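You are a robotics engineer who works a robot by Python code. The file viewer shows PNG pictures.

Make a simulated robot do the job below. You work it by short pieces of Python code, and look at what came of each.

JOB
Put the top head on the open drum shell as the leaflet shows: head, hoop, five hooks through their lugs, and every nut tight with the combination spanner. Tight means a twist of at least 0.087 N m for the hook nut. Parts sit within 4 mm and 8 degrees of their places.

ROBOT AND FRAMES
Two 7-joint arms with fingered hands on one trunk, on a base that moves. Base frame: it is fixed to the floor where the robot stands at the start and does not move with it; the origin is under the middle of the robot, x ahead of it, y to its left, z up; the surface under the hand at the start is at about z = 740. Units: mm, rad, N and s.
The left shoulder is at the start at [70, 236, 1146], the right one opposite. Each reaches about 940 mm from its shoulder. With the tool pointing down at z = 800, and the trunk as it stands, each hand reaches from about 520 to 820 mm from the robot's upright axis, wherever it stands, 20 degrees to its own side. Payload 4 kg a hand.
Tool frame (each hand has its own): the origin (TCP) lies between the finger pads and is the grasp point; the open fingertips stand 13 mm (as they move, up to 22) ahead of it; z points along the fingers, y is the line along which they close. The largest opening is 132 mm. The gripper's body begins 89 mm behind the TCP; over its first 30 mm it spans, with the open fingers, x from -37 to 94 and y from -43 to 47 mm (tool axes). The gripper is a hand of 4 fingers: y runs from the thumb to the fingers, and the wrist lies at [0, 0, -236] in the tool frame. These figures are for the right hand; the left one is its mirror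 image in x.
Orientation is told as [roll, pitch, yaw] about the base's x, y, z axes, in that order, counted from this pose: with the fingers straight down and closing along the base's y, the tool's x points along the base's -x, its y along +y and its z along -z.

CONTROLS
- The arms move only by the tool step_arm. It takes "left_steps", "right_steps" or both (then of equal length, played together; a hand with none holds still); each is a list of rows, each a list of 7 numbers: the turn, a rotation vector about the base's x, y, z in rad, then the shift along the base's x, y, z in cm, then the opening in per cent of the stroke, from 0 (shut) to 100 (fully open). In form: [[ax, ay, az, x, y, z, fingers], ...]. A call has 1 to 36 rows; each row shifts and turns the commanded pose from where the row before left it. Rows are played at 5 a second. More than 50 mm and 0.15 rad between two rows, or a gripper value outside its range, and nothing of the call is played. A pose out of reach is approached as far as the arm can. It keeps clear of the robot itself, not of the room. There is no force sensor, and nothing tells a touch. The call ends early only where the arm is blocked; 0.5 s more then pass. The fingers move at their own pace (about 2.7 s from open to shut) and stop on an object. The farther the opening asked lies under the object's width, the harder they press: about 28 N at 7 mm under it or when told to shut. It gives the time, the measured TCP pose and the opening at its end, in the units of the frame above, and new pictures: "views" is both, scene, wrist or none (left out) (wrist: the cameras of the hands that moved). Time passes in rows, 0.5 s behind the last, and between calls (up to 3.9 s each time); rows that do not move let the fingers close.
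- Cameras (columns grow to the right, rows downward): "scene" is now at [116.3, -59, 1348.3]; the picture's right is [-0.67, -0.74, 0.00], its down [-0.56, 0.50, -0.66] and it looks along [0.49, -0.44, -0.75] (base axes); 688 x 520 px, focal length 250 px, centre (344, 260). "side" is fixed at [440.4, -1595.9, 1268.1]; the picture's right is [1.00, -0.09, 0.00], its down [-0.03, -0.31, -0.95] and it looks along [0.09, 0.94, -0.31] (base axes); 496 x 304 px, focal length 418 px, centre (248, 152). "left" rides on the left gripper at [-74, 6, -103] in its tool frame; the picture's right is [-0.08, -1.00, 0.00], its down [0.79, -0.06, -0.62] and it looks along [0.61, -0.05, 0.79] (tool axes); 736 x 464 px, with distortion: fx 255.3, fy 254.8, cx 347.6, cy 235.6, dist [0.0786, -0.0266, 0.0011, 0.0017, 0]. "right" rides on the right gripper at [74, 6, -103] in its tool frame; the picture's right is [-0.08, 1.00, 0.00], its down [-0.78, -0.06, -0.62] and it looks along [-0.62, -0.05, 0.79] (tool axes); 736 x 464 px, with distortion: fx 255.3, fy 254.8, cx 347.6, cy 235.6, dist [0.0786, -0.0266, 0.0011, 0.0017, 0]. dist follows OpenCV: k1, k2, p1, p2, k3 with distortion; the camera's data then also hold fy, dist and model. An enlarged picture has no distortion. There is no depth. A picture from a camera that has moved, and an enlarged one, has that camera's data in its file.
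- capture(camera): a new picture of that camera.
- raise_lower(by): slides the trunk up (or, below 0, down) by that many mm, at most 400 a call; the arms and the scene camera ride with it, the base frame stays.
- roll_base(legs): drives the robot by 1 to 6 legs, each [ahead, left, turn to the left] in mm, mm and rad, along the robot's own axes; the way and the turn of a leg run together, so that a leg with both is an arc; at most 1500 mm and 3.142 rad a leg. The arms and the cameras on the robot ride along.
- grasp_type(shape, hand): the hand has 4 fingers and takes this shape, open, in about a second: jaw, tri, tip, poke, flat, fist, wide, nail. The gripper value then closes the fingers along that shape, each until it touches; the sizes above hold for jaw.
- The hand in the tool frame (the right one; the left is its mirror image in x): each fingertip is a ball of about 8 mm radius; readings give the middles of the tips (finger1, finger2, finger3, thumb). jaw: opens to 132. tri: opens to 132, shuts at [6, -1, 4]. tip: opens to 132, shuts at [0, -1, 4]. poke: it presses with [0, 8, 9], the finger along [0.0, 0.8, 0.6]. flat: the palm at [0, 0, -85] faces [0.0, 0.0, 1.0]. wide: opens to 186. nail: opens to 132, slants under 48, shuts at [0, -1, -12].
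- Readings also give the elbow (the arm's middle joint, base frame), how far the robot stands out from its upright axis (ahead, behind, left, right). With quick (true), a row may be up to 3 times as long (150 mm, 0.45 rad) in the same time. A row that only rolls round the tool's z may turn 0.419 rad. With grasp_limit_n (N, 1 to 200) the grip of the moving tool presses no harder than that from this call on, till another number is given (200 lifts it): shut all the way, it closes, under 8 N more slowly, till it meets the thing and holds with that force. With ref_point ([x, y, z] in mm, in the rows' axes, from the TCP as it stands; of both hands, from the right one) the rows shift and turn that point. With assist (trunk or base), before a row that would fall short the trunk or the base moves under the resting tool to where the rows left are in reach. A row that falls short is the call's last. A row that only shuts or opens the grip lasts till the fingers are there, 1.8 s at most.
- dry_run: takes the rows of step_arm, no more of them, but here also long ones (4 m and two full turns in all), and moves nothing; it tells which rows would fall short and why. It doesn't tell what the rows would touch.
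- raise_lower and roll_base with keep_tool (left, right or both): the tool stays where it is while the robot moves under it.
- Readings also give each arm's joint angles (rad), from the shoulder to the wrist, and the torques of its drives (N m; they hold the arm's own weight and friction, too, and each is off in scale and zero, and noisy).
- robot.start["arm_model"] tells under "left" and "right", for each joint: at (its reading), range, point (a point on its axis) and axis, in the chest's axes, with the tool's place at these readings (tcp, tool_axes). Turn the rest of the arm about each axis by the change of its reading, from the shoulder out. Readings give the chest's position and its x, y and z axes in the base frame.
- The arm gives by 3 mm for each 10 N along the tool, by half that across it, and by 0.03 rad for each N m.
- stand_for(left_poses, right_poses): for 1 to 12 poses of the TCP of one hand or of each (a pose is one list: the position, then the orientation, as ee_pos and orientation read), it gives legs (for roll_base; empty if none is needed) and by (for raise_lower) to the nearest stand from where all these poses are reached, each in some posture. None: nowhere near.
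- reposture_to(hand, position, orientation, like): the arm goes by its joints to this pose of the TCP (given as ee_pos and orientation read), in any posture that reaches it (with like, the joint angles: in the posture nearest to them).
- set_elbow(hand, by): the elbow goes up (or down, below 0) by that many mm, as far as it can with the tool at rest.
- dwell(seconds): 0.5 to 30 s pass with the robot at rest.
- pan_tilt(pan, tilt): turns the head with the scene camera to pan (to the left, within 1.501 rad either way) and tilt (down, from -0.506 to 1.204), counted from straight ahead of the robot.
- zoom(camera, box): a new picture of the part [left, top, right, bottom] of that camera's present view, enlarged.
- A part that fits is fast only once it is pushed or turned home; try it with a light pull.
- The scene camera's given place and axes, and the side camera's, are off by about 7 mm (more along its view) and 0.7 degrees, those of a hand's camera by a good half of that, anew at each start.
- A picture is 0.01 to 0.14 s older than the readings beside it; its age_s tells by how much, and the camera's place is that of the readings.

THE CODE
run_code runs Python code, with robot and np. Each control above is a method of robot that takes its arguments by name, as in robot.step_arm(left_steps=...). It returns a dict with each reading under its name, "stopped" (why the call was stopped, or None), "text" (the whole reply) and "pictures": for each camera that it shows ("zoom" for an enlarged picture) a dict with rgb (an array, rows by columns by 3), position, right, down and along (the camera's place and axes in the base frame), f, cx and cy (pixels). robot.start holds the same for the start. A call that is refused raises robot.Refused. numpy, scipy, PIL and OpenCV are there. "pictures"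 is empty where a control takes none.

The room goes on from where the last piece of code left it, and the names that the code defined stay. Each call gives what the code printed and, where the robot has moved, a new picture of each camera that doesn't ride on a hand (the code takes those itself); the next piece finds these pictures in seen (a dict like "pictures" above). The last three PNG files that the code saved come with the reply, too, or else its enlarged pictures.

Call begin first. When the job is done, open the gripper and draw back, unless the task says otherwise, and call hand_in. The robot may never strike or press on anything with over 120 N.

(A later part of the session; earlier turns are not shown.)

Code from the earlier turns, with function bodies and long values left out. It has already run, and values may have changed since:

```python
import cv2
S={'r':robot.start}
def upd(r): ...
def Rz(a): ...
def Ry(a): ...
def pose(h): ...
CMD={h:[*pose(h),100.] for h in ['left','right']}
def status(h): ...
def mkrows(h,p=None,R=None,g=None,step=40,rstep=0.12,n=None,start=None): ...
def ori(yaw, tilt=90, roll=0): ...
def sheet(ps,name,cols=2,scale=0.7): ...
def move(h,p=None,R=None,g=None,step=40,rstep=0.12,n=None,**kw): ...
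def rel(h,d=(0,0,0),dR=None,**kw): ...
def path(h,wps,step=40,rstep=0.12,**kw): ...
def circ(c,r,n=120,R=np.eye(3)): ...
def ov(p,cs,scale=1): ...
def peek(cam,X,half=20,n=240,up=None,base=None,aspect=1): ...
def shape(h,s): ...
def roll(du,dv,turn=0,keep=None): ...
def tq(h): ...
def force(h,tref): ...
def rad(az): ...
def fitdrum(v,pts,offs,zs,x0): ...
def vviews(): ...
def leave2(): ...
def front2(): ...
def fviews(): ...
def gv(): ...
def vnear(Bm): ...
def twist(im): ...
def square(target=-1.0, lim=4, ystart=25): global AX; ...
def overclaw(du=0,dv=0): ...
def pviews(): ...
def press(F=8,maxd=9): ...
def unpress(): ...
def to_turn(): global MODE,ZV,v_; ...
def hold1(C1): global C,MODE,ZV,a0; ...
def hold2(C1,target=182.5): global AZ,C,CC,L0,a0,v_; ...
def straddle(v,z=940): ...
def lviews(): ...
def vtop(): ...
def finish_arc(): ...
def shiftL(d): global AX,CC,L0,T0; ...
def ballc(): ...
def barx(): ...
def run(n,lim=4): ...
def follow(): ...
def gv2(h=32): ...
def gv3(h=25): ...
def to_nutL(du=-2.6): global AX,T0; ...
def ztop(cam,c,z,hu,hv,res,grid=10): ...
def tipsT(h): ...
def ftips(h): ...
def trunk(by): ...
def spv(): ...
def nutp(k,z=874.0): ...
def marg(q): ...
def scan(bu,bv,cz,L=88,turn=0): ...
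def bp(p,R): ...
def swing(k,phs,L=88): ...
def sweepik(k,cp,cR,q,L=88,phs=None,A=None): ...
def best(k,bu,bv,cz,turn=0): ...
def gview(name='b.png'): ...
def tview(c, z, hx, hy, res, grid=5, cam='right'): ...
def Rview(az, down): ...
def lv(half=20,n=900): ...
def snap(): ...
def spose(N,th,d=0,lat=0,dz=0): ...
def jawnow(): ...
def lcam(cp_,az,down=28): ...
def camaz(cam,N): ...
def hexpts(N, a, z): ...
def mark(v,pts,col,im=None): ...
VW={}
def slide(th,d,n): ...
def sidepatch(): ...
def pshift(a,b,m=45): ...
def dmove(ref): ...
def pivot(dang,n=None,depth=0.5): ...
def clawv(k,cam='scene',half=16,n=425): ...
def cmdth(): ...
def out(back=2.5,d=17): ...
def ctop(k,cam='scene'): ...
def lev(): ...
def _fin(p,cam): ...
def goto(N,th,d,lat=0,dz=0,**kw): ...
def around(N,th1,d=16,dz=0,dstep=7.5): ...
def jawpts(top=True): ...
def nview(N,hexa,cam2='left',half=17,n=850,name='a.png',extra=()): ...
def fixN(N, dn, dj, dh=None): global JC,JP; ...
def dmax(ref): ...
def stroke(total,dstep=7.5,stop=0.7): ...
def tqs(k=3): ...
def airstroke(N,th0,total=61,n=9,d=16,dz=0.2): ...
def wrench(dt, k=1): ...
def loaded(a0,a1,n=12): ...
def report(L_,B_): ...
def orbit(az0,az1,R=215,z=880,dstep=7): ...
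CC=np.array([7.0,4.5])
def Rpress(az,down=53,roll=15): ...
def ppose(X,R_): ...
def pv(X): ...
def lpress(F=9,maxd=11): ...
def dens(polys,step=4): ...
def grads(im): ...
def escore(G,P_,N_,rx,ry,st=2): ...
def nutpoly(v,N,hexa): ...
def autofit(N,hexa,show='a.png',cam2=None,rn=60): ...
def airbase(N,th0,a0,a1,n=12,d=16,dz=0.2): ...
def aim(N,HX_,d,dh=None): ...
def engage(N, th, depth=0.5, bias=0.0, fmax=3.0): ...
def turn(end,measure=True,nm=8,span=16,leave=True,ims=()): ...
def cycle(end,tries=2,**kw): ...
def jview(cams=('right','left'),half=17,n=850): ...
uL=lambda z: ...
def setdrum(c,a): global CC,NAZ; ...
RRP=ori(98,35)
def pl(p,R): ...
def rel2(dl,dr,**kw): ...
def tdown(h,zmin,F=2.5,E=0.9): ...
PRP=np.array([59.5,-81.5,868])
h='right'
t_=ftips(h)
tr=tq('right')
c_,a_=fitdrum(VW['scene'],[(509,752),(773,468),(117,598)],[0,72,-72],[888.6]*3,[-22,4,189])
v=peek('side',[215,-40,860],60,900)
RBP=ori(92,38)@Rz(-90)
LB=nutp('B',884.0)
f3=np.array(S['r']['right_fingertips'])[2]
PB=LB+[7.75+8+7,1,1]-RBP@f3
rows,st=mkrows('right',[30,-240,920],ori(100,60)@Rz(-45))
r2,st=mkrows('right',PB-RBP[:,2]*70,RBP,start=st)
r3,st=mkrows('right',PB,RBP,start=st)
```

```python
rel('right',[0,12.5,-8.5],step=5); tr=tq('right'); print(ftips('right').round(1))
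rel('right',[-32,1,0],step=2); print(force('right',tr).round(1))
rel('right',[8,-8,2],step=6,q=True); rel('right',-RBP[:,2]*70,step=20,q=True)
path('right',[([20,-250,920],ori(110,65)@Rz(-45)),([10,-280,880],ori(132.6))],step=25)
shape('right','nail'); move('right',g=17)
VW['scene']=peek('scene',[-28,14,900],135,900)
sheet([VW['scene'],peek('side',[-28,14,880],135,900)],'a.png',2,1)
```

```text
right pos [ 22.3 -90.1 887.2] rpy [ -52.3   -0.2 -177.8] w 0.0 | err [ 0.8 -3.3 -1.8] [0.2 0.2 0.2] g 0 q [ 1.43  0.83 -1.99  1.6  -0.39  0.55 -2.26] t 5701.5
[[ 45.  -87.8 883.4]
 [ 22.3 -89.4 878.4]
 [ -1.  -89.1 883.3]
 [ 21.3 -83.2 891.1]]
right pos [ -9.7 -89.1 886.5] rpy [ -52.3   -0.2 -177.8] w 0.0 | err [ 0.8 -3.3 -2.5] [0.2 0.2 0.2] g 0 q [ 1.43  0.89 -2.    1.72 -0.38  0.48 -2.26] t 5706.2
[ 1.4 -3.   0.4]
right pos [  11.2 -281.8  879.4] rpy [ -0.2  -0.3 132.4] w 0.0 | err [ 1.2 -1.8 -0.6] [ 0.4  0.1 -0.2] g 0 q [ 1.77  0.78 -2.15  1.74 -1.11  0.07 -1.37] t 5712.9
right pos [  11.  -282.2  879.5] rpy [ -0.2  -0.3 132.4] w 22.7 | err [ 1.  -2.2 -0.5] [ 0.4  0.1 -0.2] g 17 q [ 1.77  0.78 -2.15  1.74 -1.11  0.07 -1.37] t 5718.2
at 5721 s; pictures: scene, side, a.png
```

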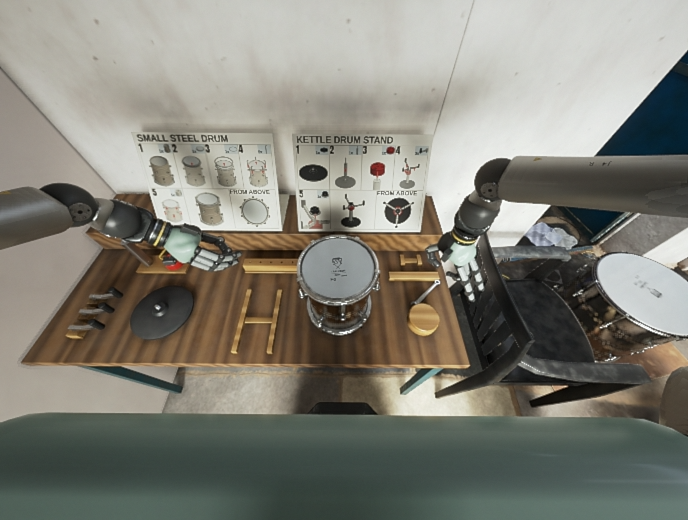

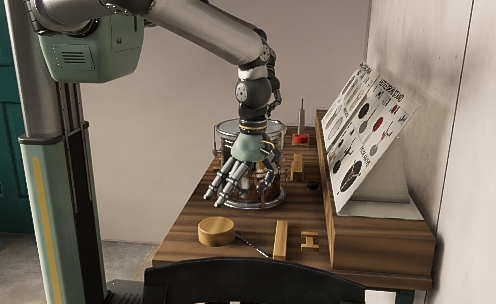

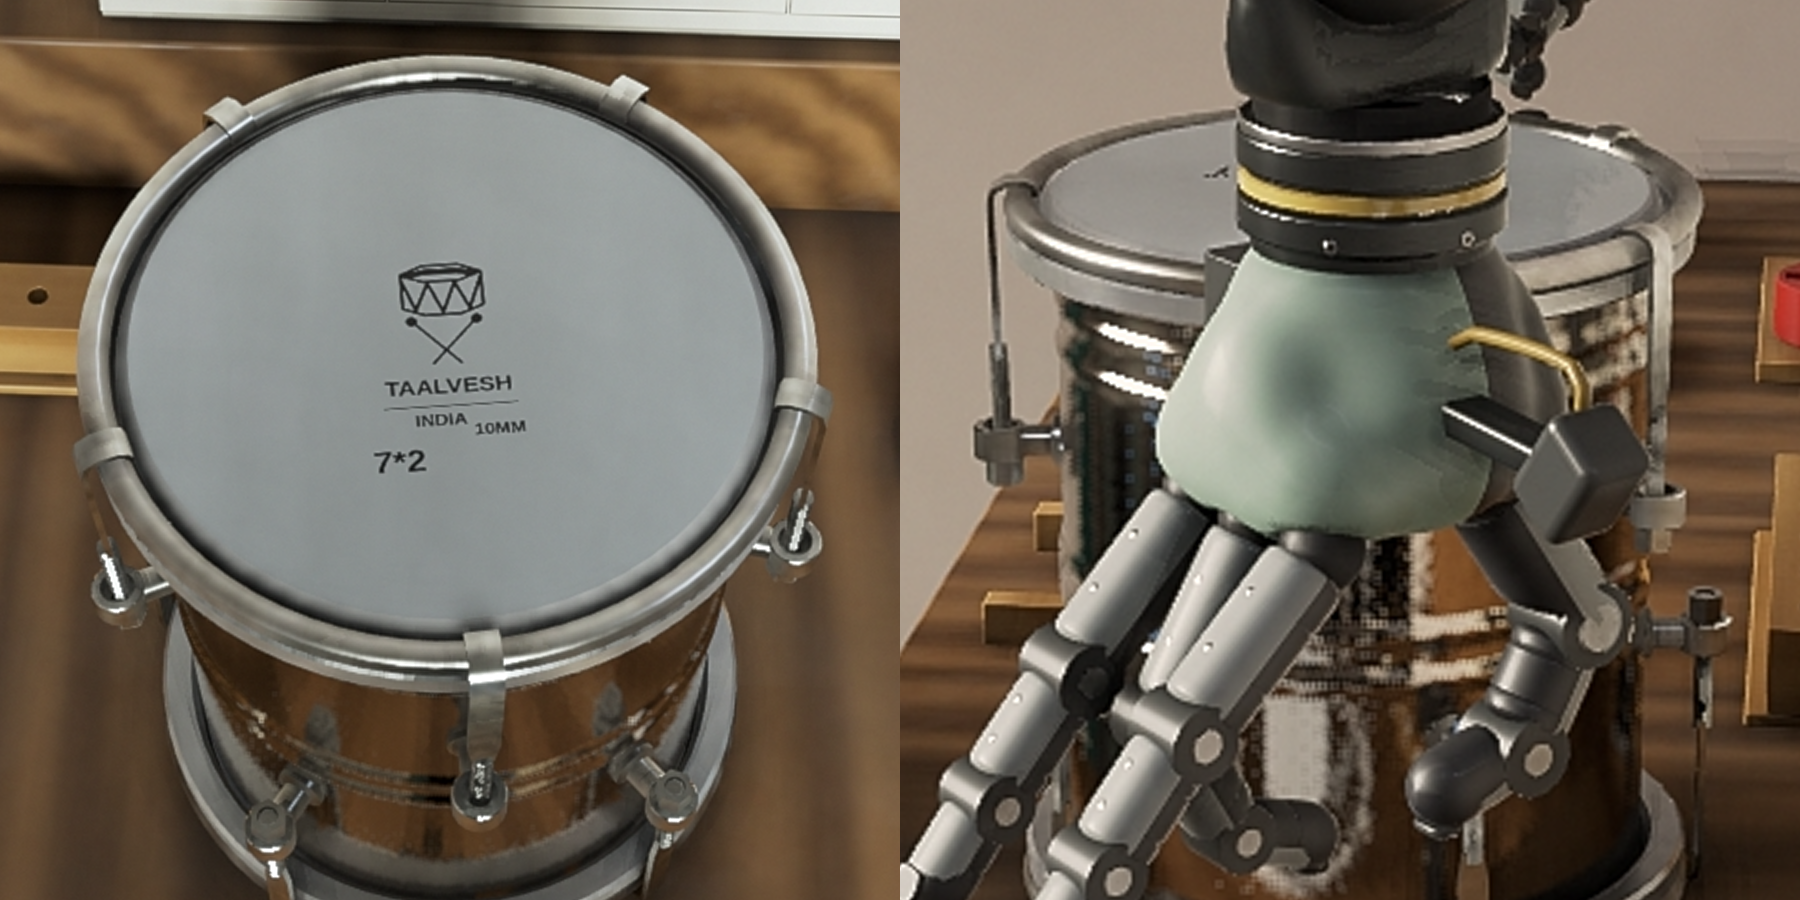

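```python
c_,a_=fitdrum(VW['scene'],[(480,800),(797,540),(117,588)],[0,72,-72],[888.6]*3,[-22,4,189]); setdrum(c_,a_)
GS=np.array([-30,-226,0])+65*rad(312.4)+1.45*rad(222.6)+[-0.5,2.5,0]; print(GS)
move('right',GS+[0,0,790],ori(132.8),16,step=20)
move('right',GS+[0,0,756],None,None,step=10)
v=peek('right',np.r_[pose('right')[0][:2],744],35,800); im=mark(v,ftips('right')[[1,3]]*[1,1,0]+[0,0,743],(0,255,0))
sheet([im,peek('side',np.r_[GS[:2],760],95,800),ztop('right',(10,-270),742,65,65,0.1625,10)],'a.png',2,1); print(ftips('right').round(1))
```

```text
[-28.7  13.8 187.2] [ 1.3 -0.1 -0.7  0.1 -0.5 -0.1]
[-28.7  13.8] {'A': np.float64(187.2), 'B': np.float64(259.2), 'C': np.float64(331.2), 'D': np.float64(43.2), 'E': np.float64(115.2)}
[  12.262 -272.481    0.   ]
right pos [  14.1 -275.5  787. ] rpy [ -0.1  -0.3 132.5] w 22.5 | err [ 1.9 -3.  -3. ] [ 0.3  0.1 -0.3] g 16 q [ 1.57  0.7  -2.17  1.59 -0.96 -0.   -1.42] t 5725.2
right pos [  14.6 -274.7  755.3] rpy [ -0.1  -0.3 132.4] w 22.5 | err [ 2.4 -2.2 -0.7] [ 0.3  0.1 -0.4] g 16 q [ 1.48  0.68 -2.14  1.51 -0.94 -0.03 -1.46] t 5727.2
[[ -45.8 -361.7  766.9]
 [   0.5 -287.1  765.6]
 [ -77.  -328.   767.7]
 [  29.8 -260.6  766.7]]
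at 5732 s; pictures: scene, side, a.png
```

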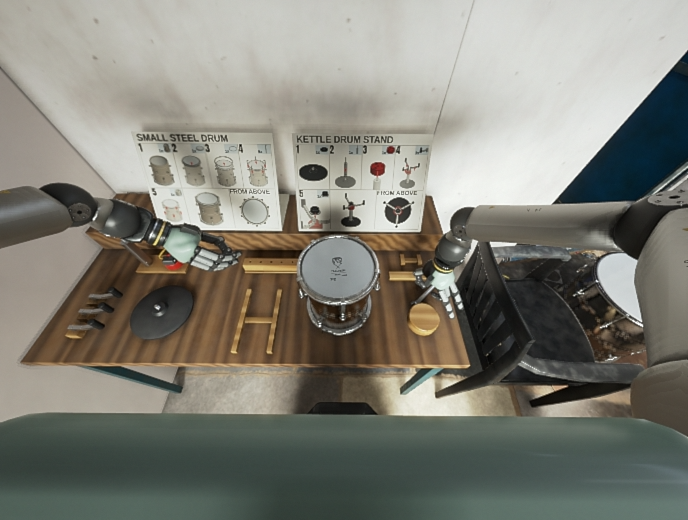

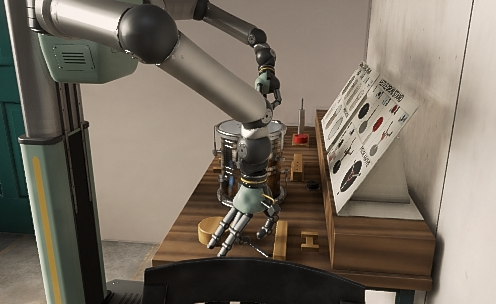

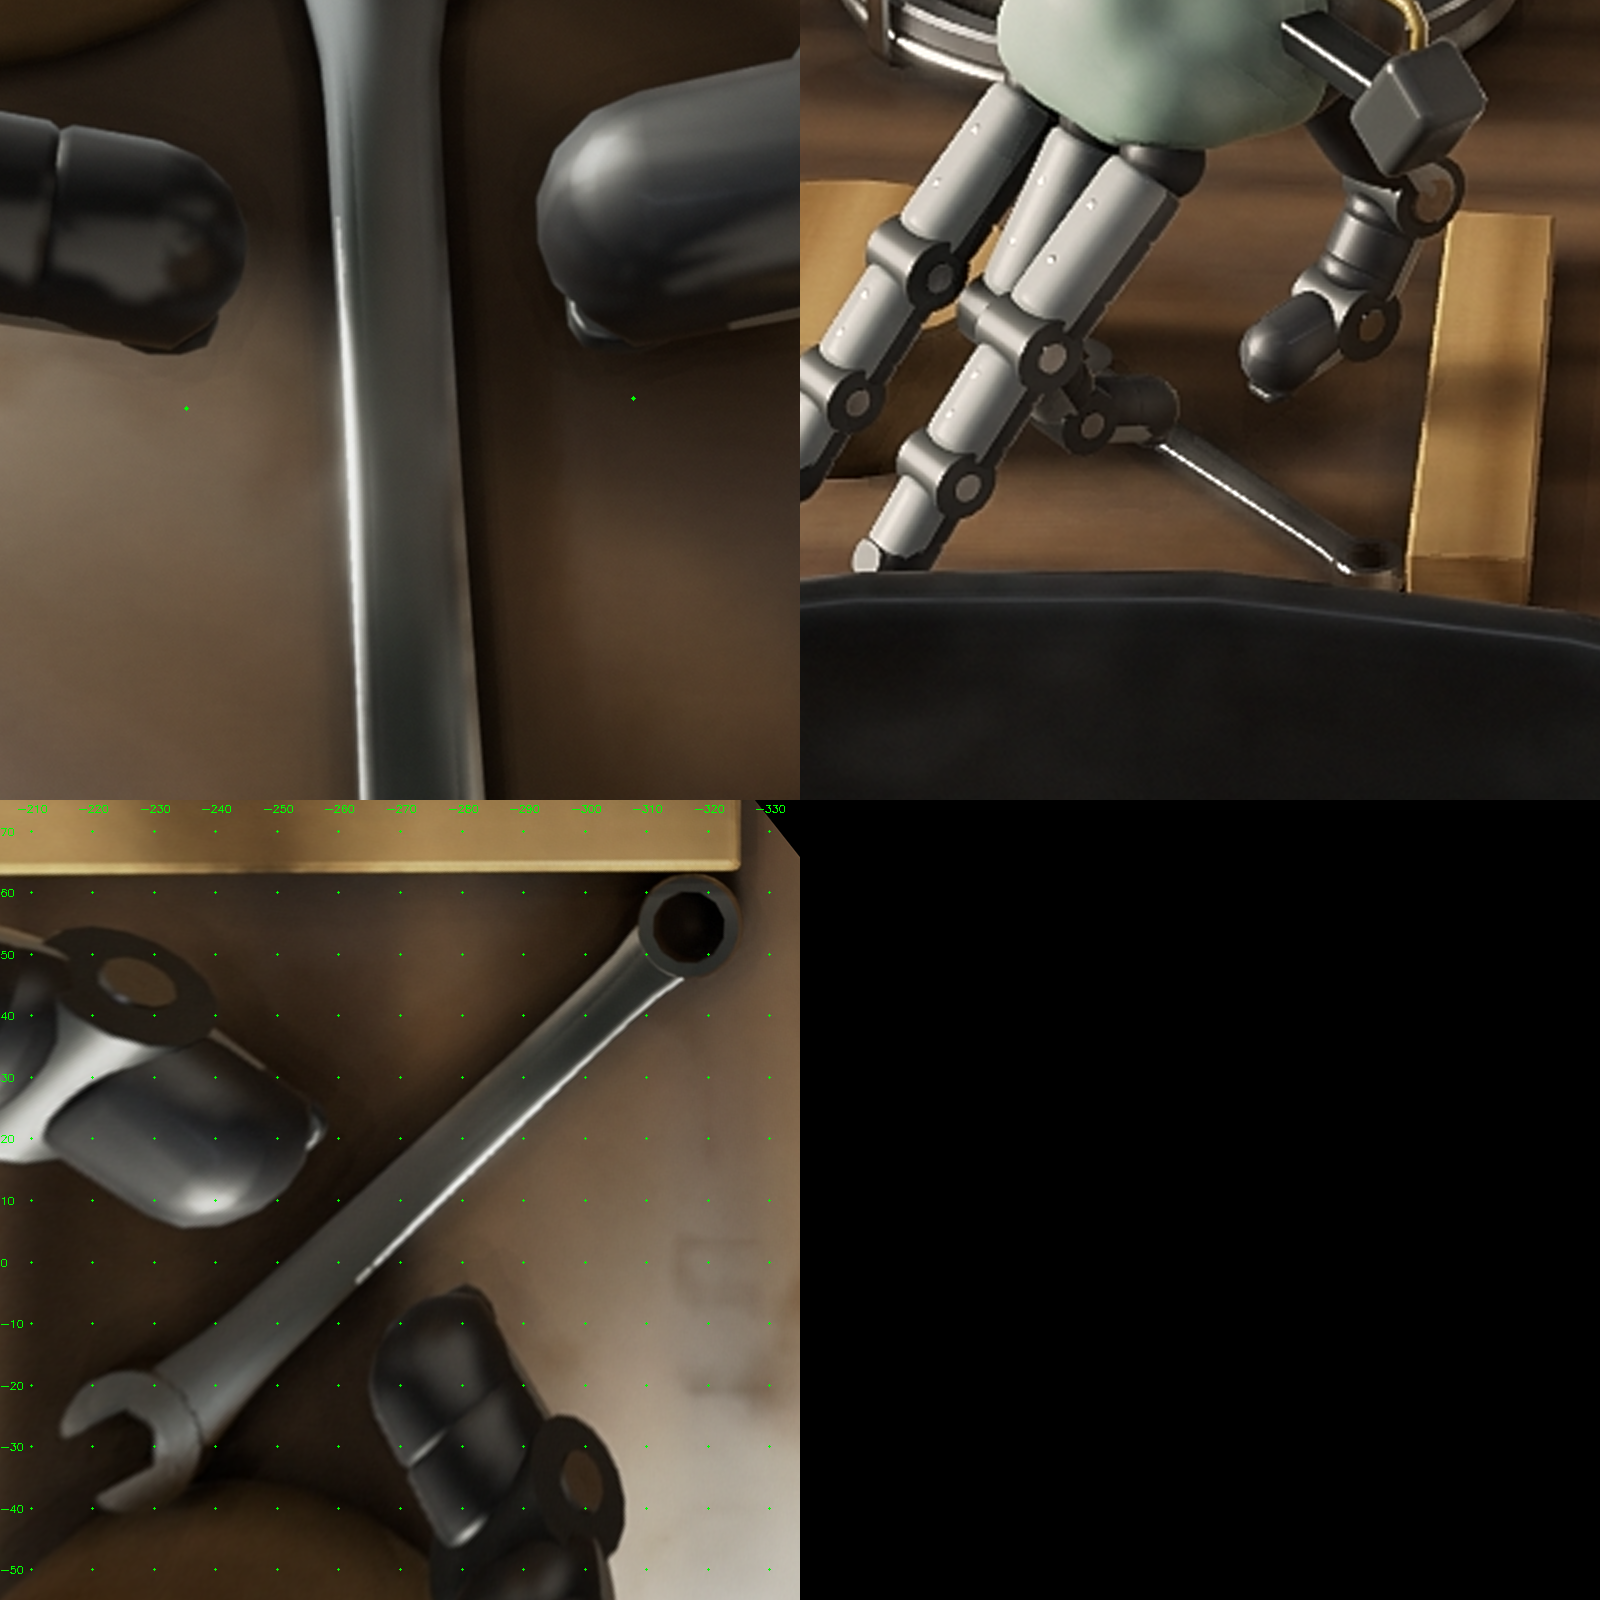

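```python
rel('right',rad(222.6)*0.6+[0,0,-14],step=4)
t1=tq('right')
for i in range(9):
    rel('right',[0,0,-1],n=1,q=True); f=force('right',t1); dz=pose('right')[0][2]-CMD['right'][0][2]; print('z %.1f %.1f'%(CMD['right'][0][2],pose('right')[0][2]),f.round(1),np.array(S['r']['right_fingertips'])[[1,3],2])
    if f[2]>4 and dz>1.2: break
rel('right',[0,0,0.5],n=1,q=True)
move('right',g=0,n=8,grasp_limit_n=5); print(S['r']['right_fingertips'])
p_=pose('right')[0]; a=[peek('right',p_+[0,0,6],22,700),peek('side',p_+[0,0,6],60,700)]
sheet(a,'a.png',2,1)
```

```text
right pos [  13.5 -276.2  740.4] rpy [ -0.2  -0.3 132.4] w 22.5 | err [ 1.7 -3.3 -1.6] [ 0.4  0.1 -0.4] g 16 q [ 1.45  0.66 -2.14  1.48 -0.92 -0.04 -1.48] t 5735.3
z 741.0 740.8 [0.2 0.  1.4] [-10.3 -11.4]
z 740.0 739.5 [-0.   0.2 -0.1] [-10.3 -11.4]
z 739.0 737.3 [-0.2 -0.1  0.8] [-10.3 -11.4]
z 738.0 737.0 [ 0.2 -0.   0.2] [-10.3 -11.4]
z 737.0 735.0 [ 0.7 -0.3  3. ] [-10.6 -13. ]
z 736.0 735.1 [-0.7 -0.3  7.4] [-10.6 -13. ]
z 735.0 735.1 [-0.7 -0.   6.1] [-10.6 -13. ]
z 734.0 735.1 [-1.   0.   8.5] [-10.5 -13. ]
z 733.0 735.2 [-1.6 -0.4 11.6] [-10.5 -11.6]
right pos [  14.4 -274.5  734.6] rpy [  0.3  -0.3 132.6] w 6.5 | err [ 2.6 -1.6  1.1] [ 0.   0.4 -0.2] g 0 q [ 1.44  0.65 -2.14  1.46 -0.92 -0.03 -1.48] t 5751.0
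[[23.4, 98.7, -9.2], [0.5, 8.8, -13.1], [-23.3, 99.7, -9.3], [0.5, -14.7, -13.2]]
at 5754 s; pictures: scene, side, a.png
```

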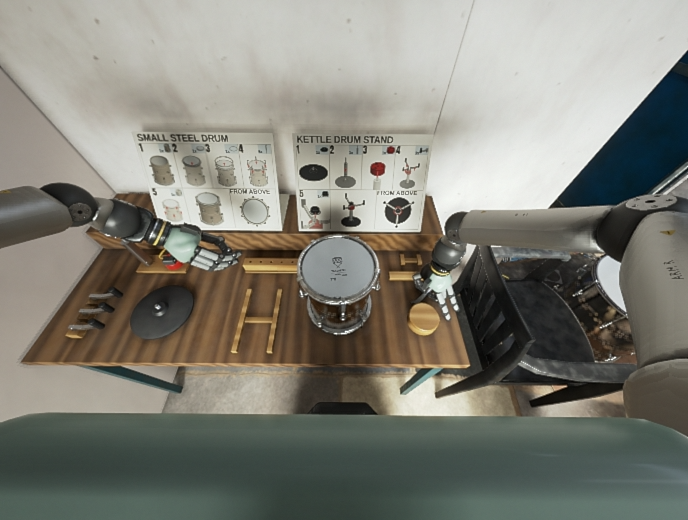

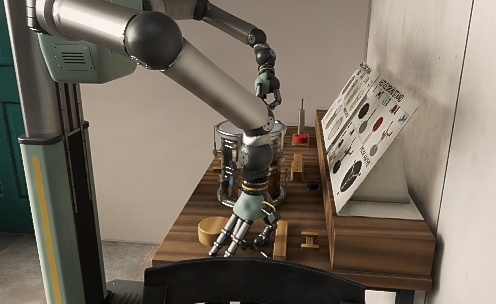

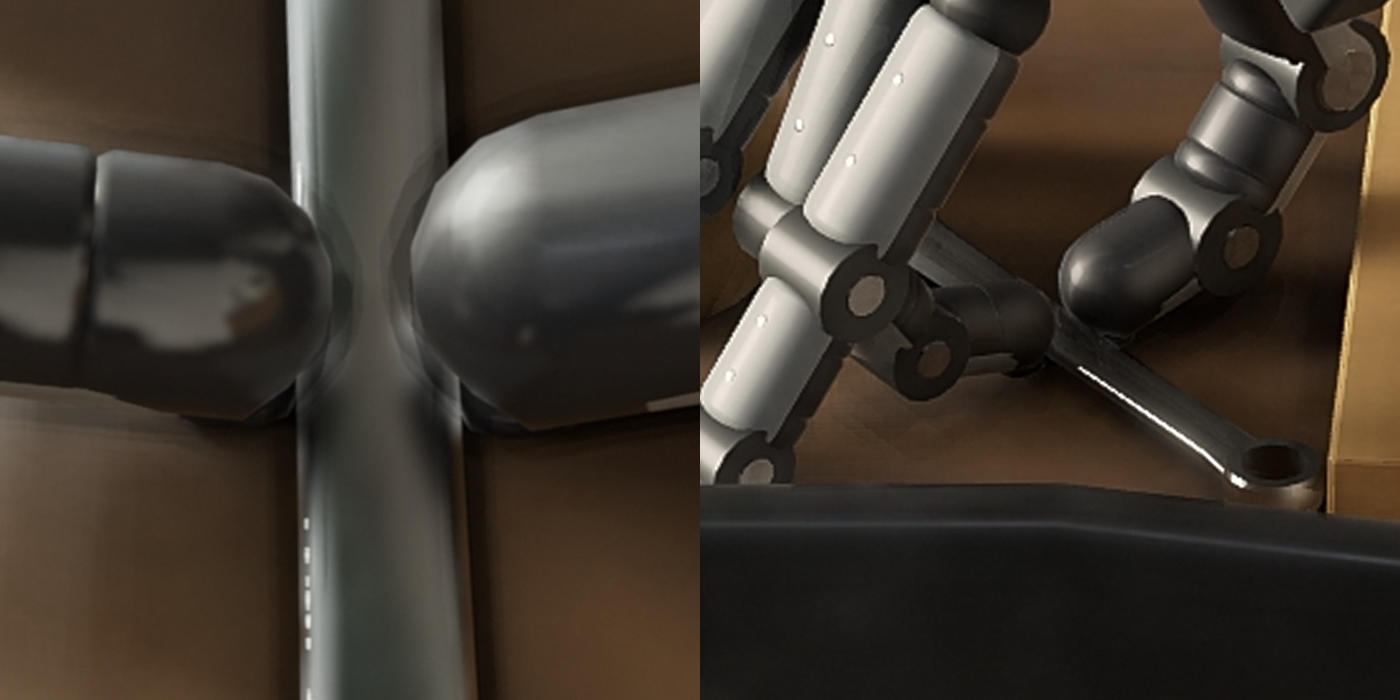

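```python
rel('right',[0,0,18],n=6); upd(robot.dwell(seconds=2))
USECMD=True
def inhand(n=460):
    p_,R_=CMD['right'][0],CMD['right'][1]
    return [peek('right',p_+R_@[-64,-3,-5],16,n)['rgb'],peek('right',p_+R_@[0,-2,-6],14,n)['rgb'],peek('right',p_+R_@[57,-2,-6],14,n)['rgb']]
def cmpv(A,B): return ' '.join('(%.2f,%.2f|%.2f)'%(cv2.phaseCorrelate(cv2.cvtColor(a,7).astype('f4'),cv2.cvtColor(b,7).astype('f4'),cv2.createHanningWindow(a.shape[:2],cv2.CV_32F))[0]+(0,)) for a,b in zip(A,B))
A0=inhand(); print(S['r']['right_fingertips'],S['r']['right_grip_width'])
upd(robot.dwell(seconds=30)); A1=inhand(); print(S['r']['right_fingertips'],S['r']['right_grip_width'])
upd(robot.dwell(seconds=30)); A2=inhand(); print(S['r']['right_fingertips'],S['r']['right_grip_width'])
print(cmpv(A0,A1),cmpv(A0,A2))
sheet(A0+A1+A2,'a.png',3,1)
```

```text
right pos [  12.7 -274.3  749.7] rpy [ -0.3  -0.3 132.5] w 4.9 | err [ 0.9 -1.4 -1.8] [ 0.4 -0.  -0.3] g 0 q [ 1.47  0.68 -2.13  1.5  -0.94 -0.04 -1.47] t 5757.9
[[23.6, 87.2, -0.9], [-0.2, 8.0, -11.9], [-22.8, 92.3, -3.5], [0.7, -13.9, -13.3]] 4.9
[[23.6, 87.2, -0.9], [0.0, 6.6, -10.7], [-22.8, 92.3, -3.5], [-0.1, -13.0, -11.9]] 2.0
[[23.6, 87.2, -0.9], [0.0, 6.6, -10.7], [-22.8, 92.3, -3.5], [-0.1, -13.0, -11.9]] 2.0
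(16.09,12.34|0.00) (-9.37,12.96|0.00) (-11.31,7.33|0.00) (29.17,21.69|0.00) (9.21,7.25|0.00) (-13.48,6.97|0.00)
at 5834 s; pictures: scene, side, a.png
```

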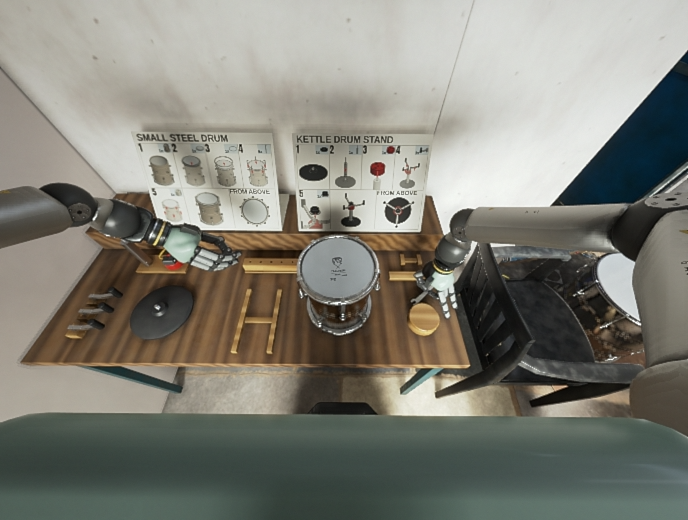

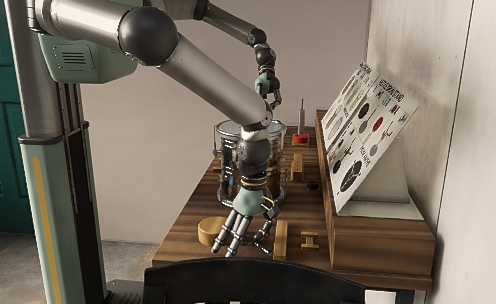

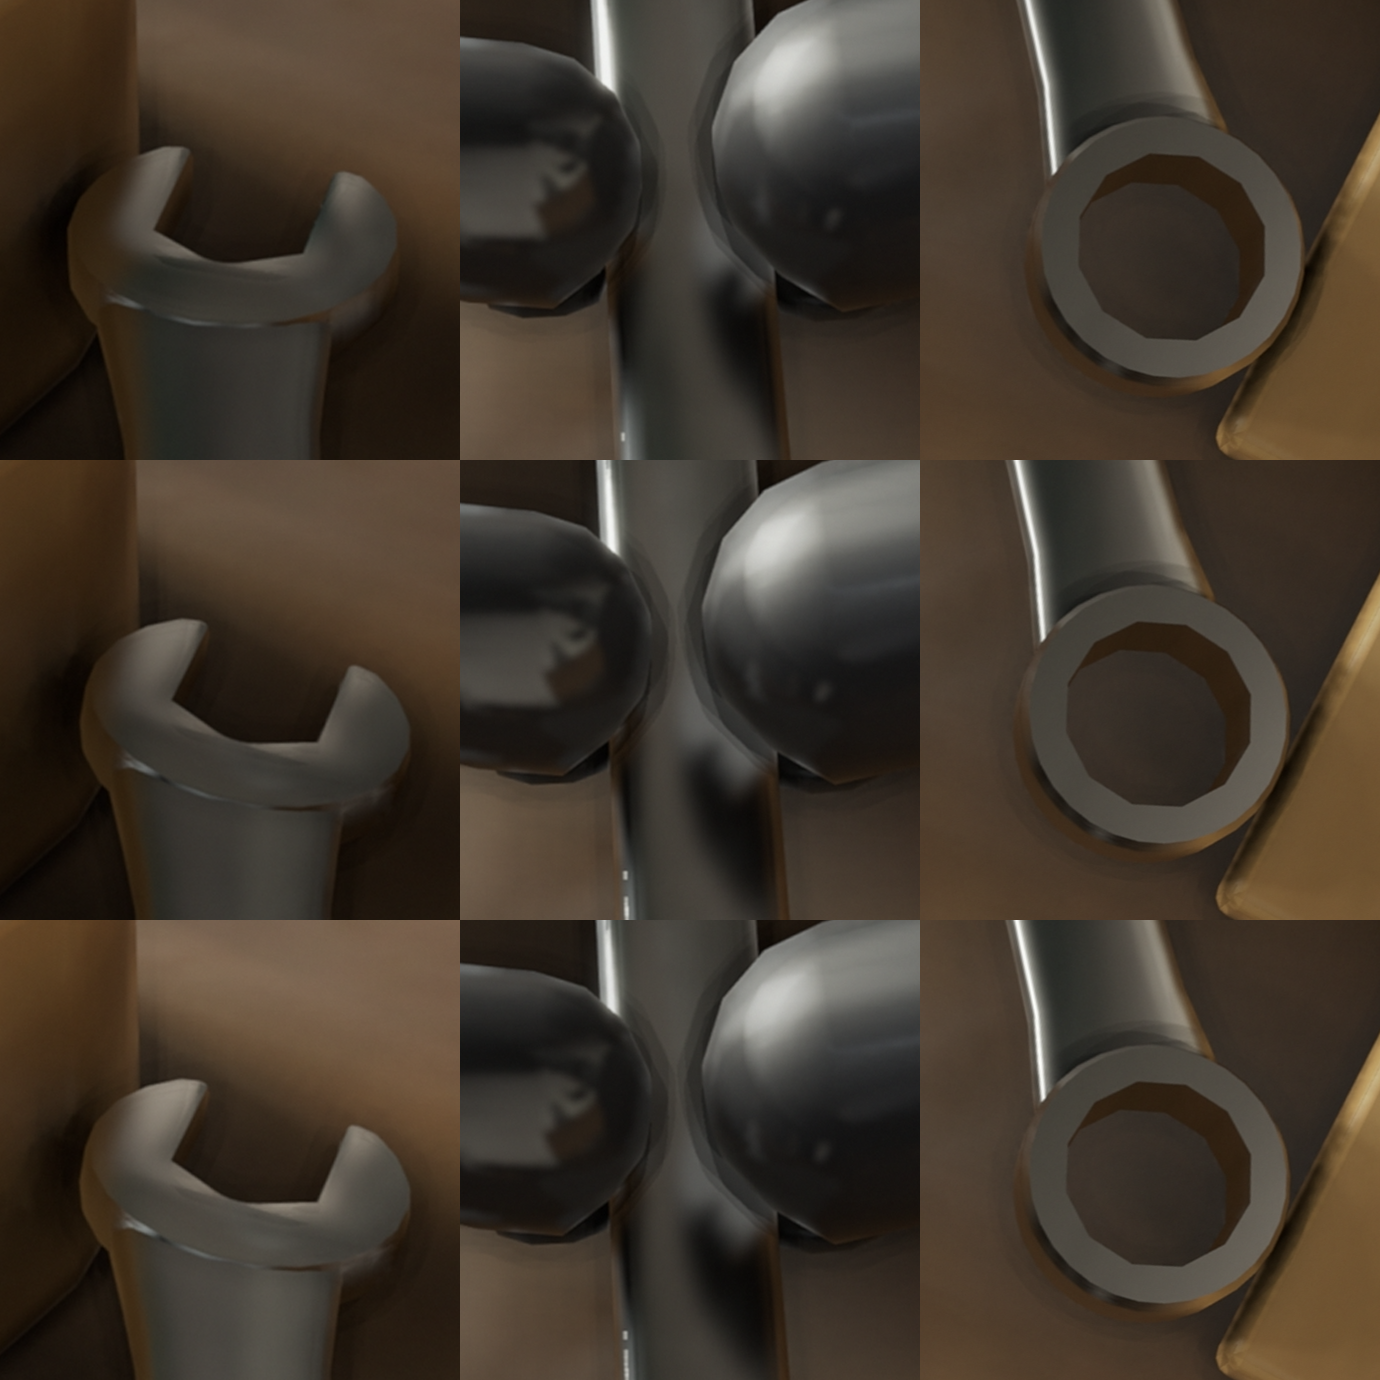

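```python
move('right',None,None,0,n=5,grasp_limit_n=9); upd(robot.dwell(seconds=20)); B0=inhand(); print(S['r']['right_fingertips'],S['r']['right_grip_width'])
path('right',[(CMD['right'][0]+[0,0,dz_],None,None,1) for dz_ in (12,0,12,0,12,0,12,0)],q=True); upd(robot.dwell(seconds=20)); B1=inhand(); print(S['r']['right_fingertips'],S['r']['right_grip_width'])
sheet(A2+B0+B1,'a.png',3,1)
```

```text
right pos [  12.7 -274.4  749.4] rpy [ -0.3  -0.3 132.5] w 2.1 | err [ 0.9 -1.5 -2.1] [ 0.4 -0.  -0.3] g 0 q [ 1.47  0.68 -2.13  1.5  -0.93 -0.04 -1.47] t 5837.2
[[23.3, 77.8, 3.4], [0.2, 3.4, -11.6], [-22.6, 77.5, 2.9], [-0.1, -8.2, -13.9]] 0.1
[[22.6, 79.2, 3.2], [0.2, 3.4, -11.6], [-22.6, 77.5, 2.9], [-0.1, -8.2, -13.9]] 0.1
at 5889 s; pictures: scene, side, a.png
```

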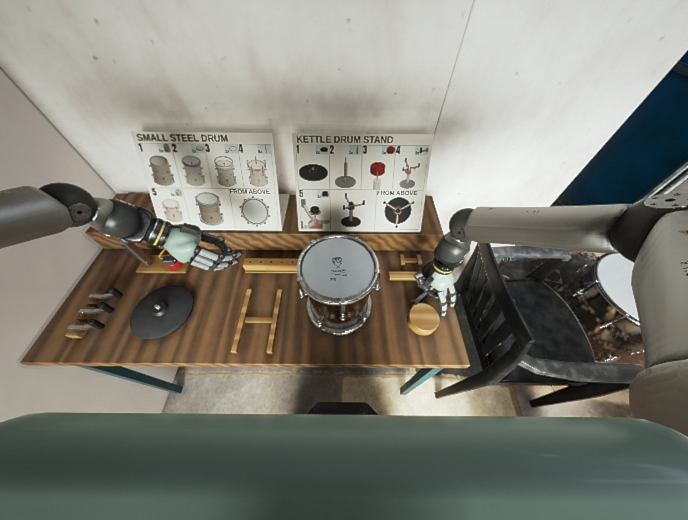

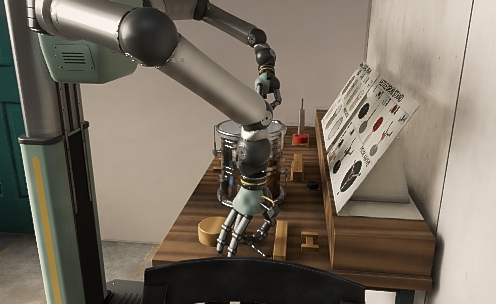

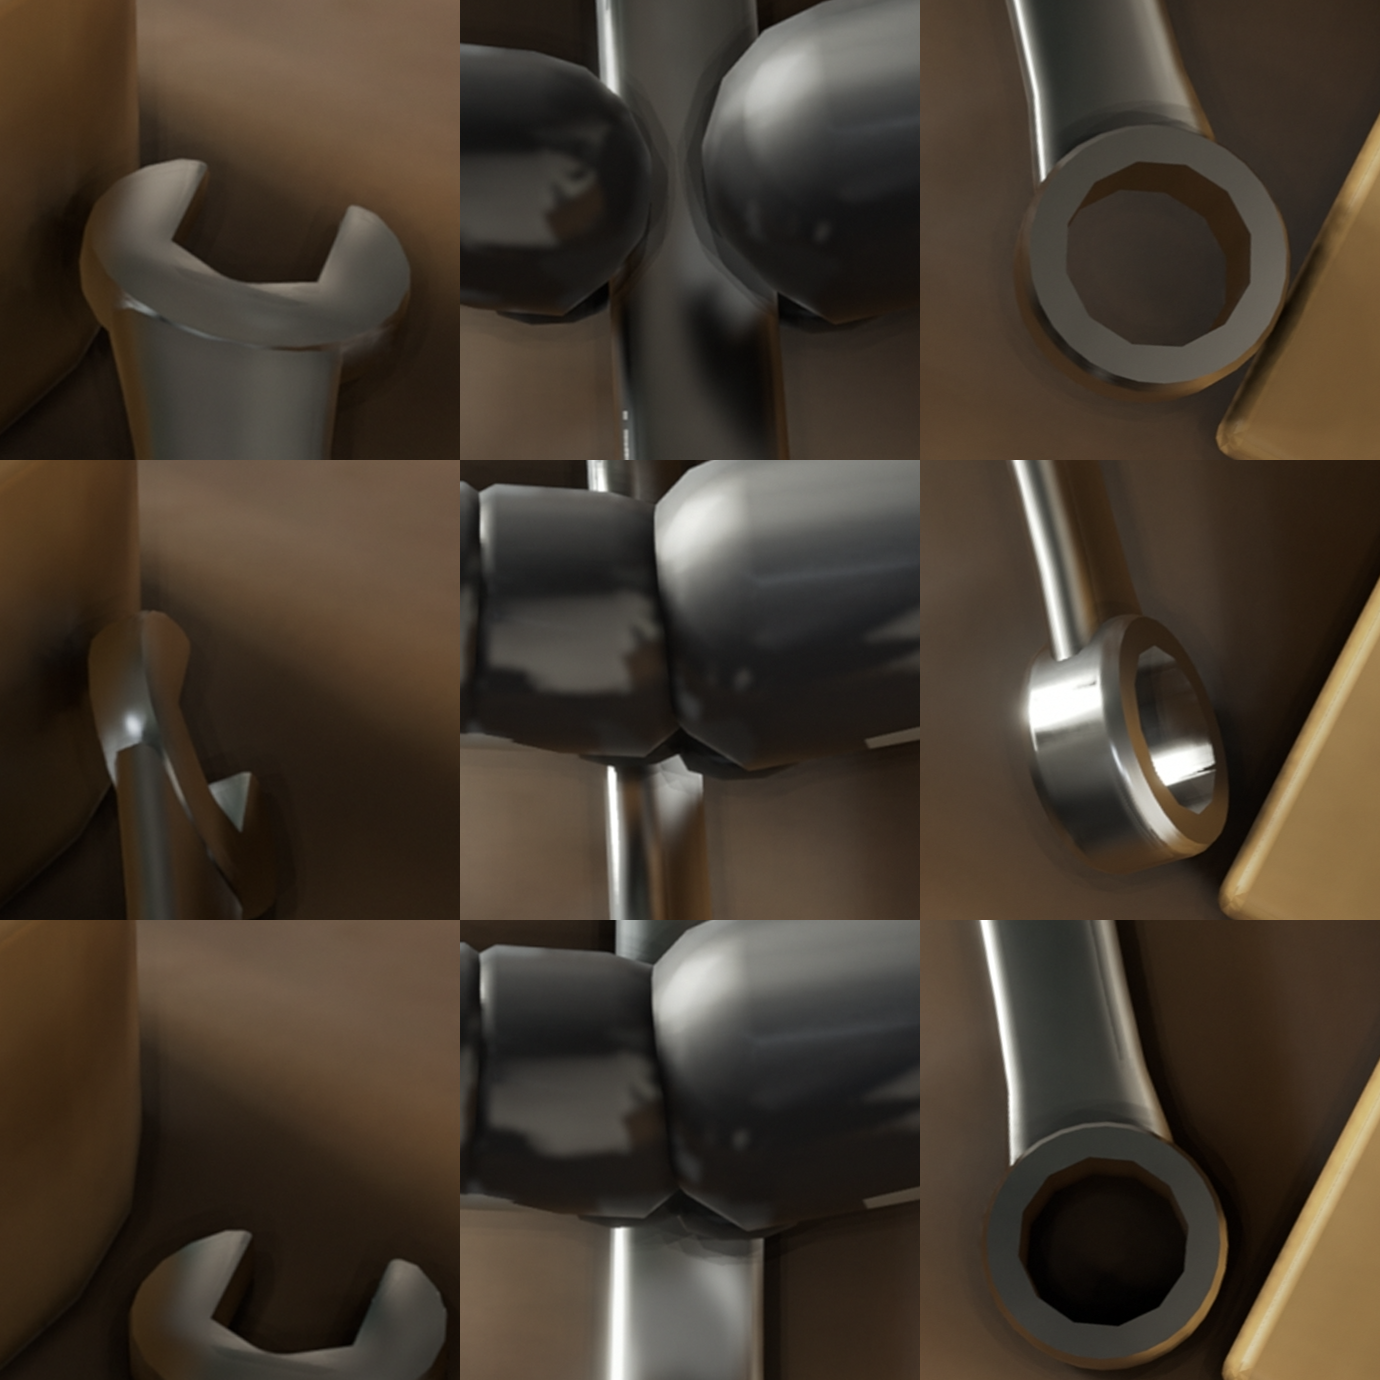

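```python
USECMD=False
move('right',None,None,16,n=4,grasp_limit_n=5)
rel('right',[0,0,8],n=2)
v=peek('right',np.r_[pose('right')[0][:2],744],35,800); im=mark(v,ftips('right')[[1,3]]*[1,1,0]+[0,0,743],(0,255,0))
sheet([im,ztop('right',(10,-270),742,65,65,0.1625,10)],'a.png',2,1); print(ftips('right').round(1))
```

```text
right pos [  11.6 -275.4  750.1] rpy [ -0.2  -0.3 132.4] w 21.0 | err [-0.2 -2.5 -1.4] [ 0.4  0.1 -0.4] g 16 q [ 1.46  0.68 -2.12  1.5  -0.94 -0.04 -1.48] t 5893.4
right pos [  11.8 -274.8  757.9] rpy [ -0.3  -0.3 132.4] w 21.0 | err [-0.  -1.9 -1.6] [ 0.5 -0.  -0.4] g 16 q [ 1.48  0.69 -2.12  1.52 -0.96 -0.04 -1.47] t 5894.9
[[ -46.6 -359.4  767.9]
 [  -1.7 -287.5  768.2]
 [ -79.6 -327.1  768.7]
 [  26.6 -261.3  771.4]]
at 5898 s; pictures: scene, side, a.png
```

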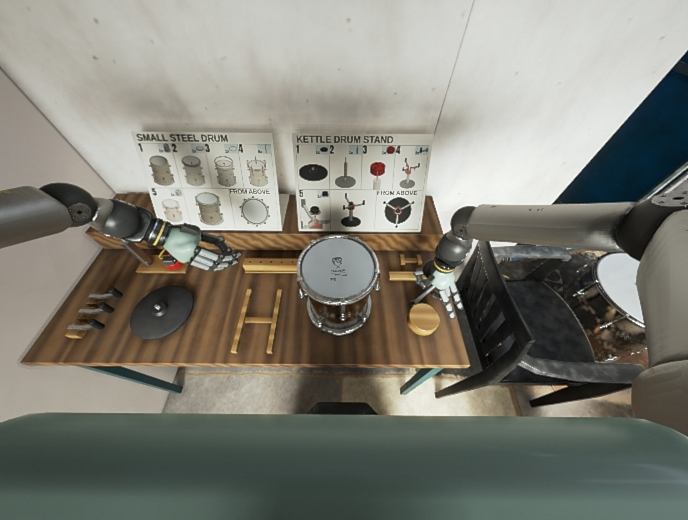

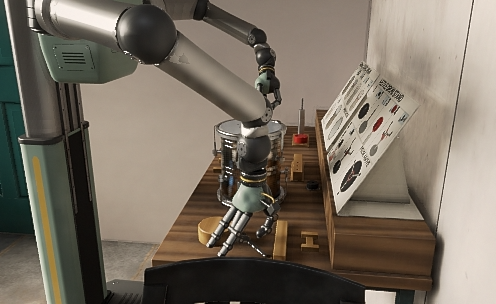

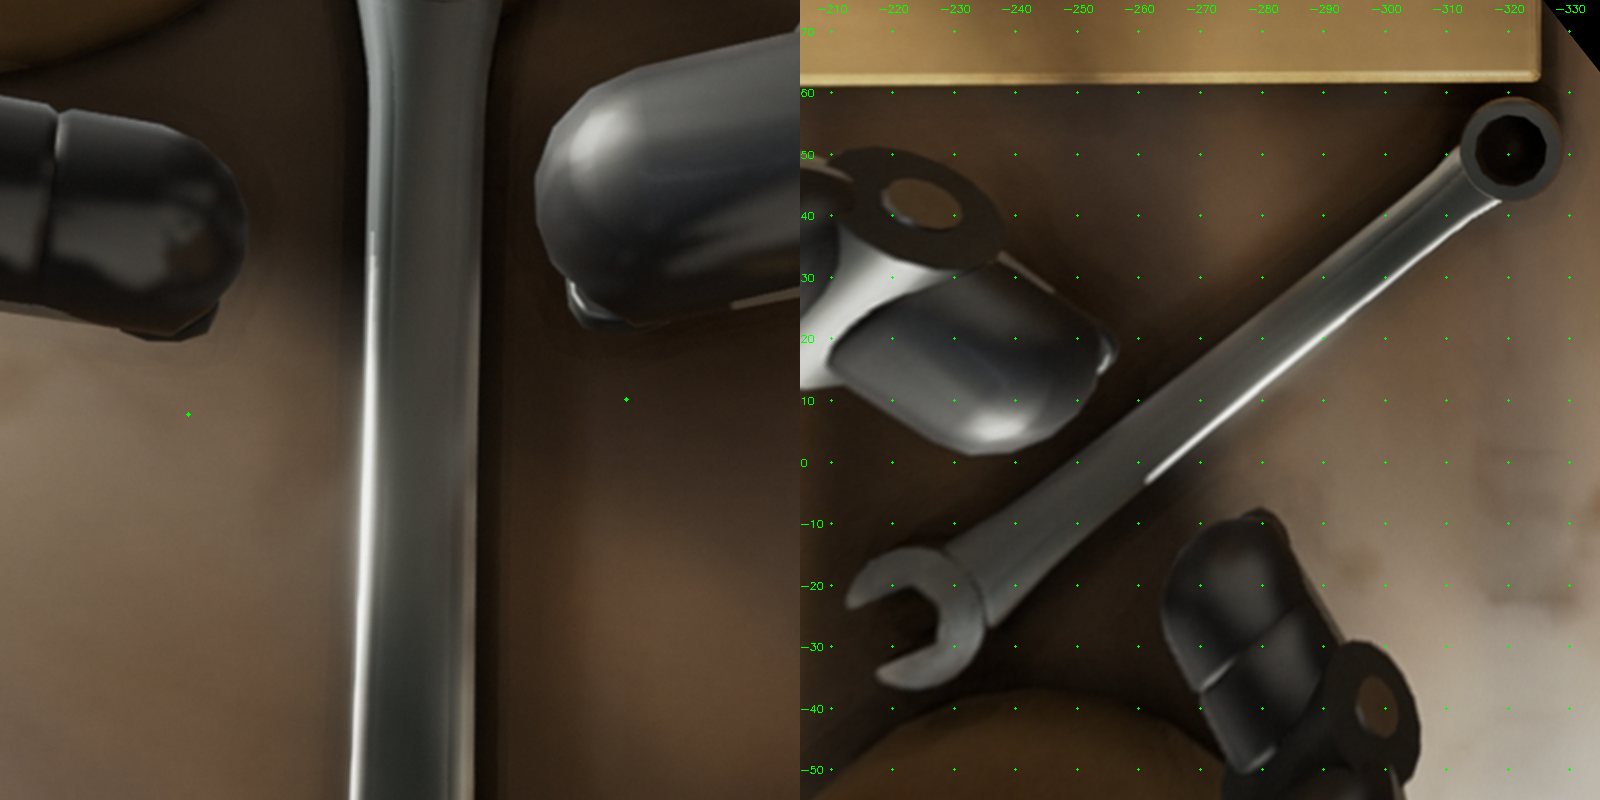

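```python
move('right',CMD['right'][0]+rad(128)*4+rad(38)*1.0+[0,0,-18],ori(128.2),step=5)
for i in range(5): rel('right',[0,0,-1.2],n=1,q=True)
status('right'); print(S['r']['right_fingertips'])
move('right',g=0,n=7,grasp_limit_n=5)
rel('right',[0,0,18],n=6); USECMD=True; A0=inhand(); sheet(A0,'a.png',3,1)
wps=[([5,-262,795],ori(125)),([-120,-185,795],ori(118)),([-170,-135,760],ori(105)),([-189,-70,753],Ry(-8)@ori(92)),([-189,100,753],Ry(-8)@ori(90)),([-165,135,775],ori(90)),([-138,252.5,775],ori(90))]
rows=[];st=CMD['right']
for w_ in wps:
    rr,st=mkrows('right',*w_,start=st); rows+=rr
print(len(rows),robot.dry_run(right_steps=rows)['text'][:300])
```

```text
right pos [  10.6 -272.8  740.8] rpy [ -0.1  -0.2 128.1] w 21.0 | err [ 0.5 -3.7 -0.7] [ 0.3  0.1 -0.1] g 16 q [ 1.43  0.67 -2.11  1.49 -0.94 -0.06 -1.4 ] t 5901.7
right pos [  12.4 -272.3  736. ] rpy [ -0.2  -0.1 128.3] w 21.9 | err [ 2.2 -3.2  0.5] [ 0.2 -0.1  0.1] g 16 q [ 1.42  0.66 -2.11  1.48 -0.93 -0.06 -1.41] t 5908.7
[[22.8, 103.3, -11.6], [-0.7, 19.3, -11.3], [-23.2, 102.7, -11.3], [-0.1, -20.1, -13.4]]
right pos [   9.5 -272.8  736.6] rpy [  0.5  -0.2 128.2] w 5.1 | err [-0.6 -3.7  1.1] [-0.1  0.5 -0. ] g 0 q [ 1.42  0.66 -2.11  1.47 -0.94 -0.05 -1.41] t 5911.3
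right pos [  11.6 -271.9  753. ] rpy [ -0.2  -0.1 128.1] w 3.5 | err [ 1.4 -2.8 -0.5] [ 0.2 -0.1 -0.1] g 0 q [ 1.45  0.68 -2.1   1.52 -0.96 -0.06 -1.4 ] t 5913.7
22 right hand would fall short: row 21, 22 (row 21: the arm would meet the robot's body; short by 27.0 mm and 0.0 rad; no clear posture reaches the last pose from here; it does with the base 71.0 mm ahead and 71.0 to the left; it does with the tool turned by [0.262, -0.052, 0.0] rad about the base axes
at 5919 s; pictures: scene, side, a.png
```

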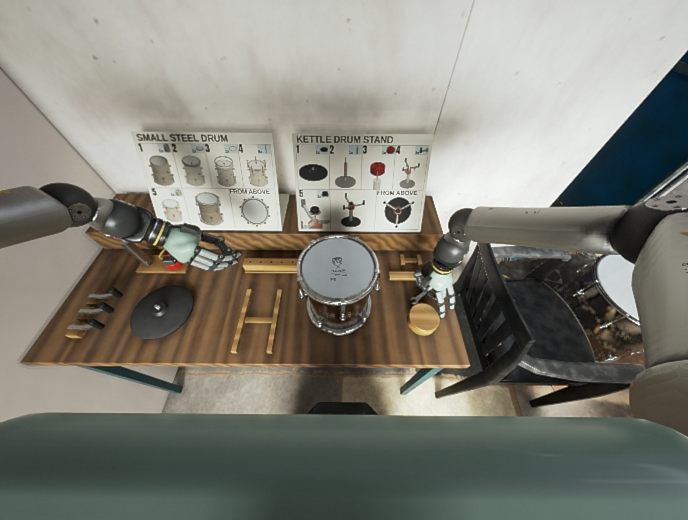

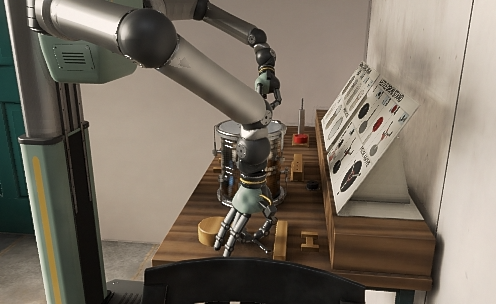

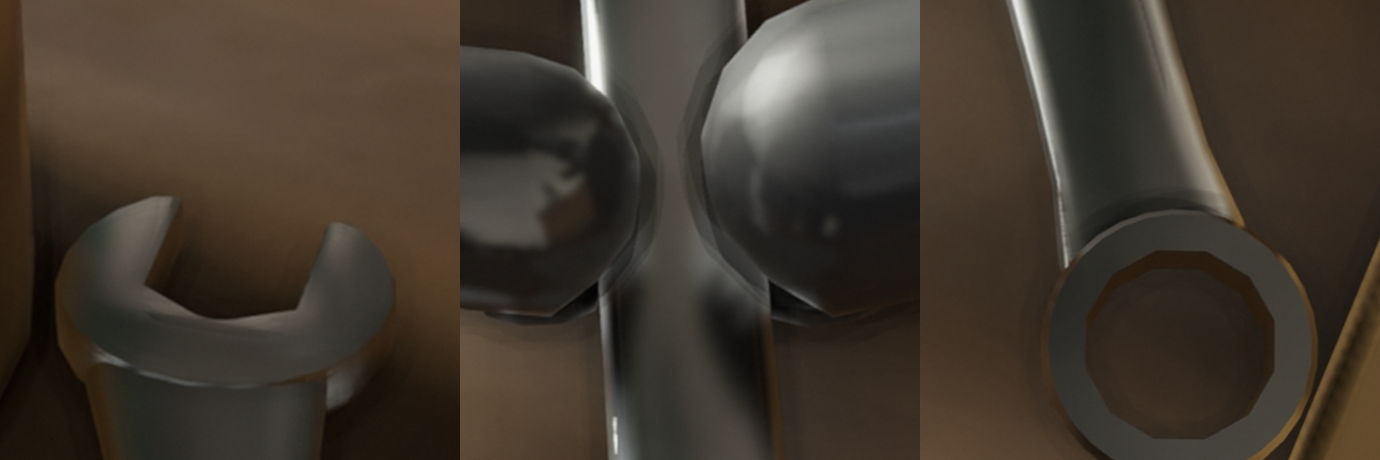

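```python
USECMD=False
rel('right',[2,0,44],step=8,q=True)
path('right',[([-120,-185,797],ori(118)),([-165,-135,785],ori(105)),([-170,-130,758],ori(103))],step=14,rstep=0.06)
roll(0,140,keep='right')
print(S['r']['right_fingertips'])
path('right',[([-189,-70,754],Ry(-8)@ori(92))],step=10,rstep=0.06)
p_=pose('right')[0]; sheet([peek('side',p_+[30,0,70],130,800),peek('scene',p_+[30,0,70],150,800)],'a.png',2,1)
```

```text
right pos [-170.6 -132.1  757.2] rpy [ -0.2   0.2 103. ] w 2.7 | err [-0.6 -2.1 -0.8] [-0.1 -0.3  0. ] g 0 q [ 1.32  0.54 -2.04  2.05 -1.11 -0.46 -0.34] t 5927.9
base (array([-513.499,  138.634]), np.float64(0.37242256683503544))
left pos [  1.4 428.9 950. ] rpy [ 0.1 45.1 99.8] w 0.0 | err [0. 0. 0.] [0. 0. 0.] g 0 q [ 1.84  1.25 -2.22  1.74 -0.62  0.62 -0.75] t 5931.6
right pos [-168.5 -133.7  756.7] rpy [ -0.2   0.2 103.2] w 2.7 | err [0. 0. 0.] [0. 0. 0.] g 0 q [ 1.4   0.97 -2.15  2.11 -0.96 -0.44 -0.77] t 5931.6
[[23.0, 81.9, 1.7], [0.5, 7.3, -11.0], [-23.1, 81.5, 1.7], [-0.3, -12.6, -12.3]]
right pos [-190.1  -70.8  754. ] rpy [-8.1  0.1 91.9] w 1.7 | err [-1.1 -0.8  0. ] [ 0.2 -0.1 -0. ] g 0 q [ 1.28  0.83 -2.12  2.21 -0.95 -0.74 -0.38] t 5934.6
at 5938 s; pictures: scene, side, a.png
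```

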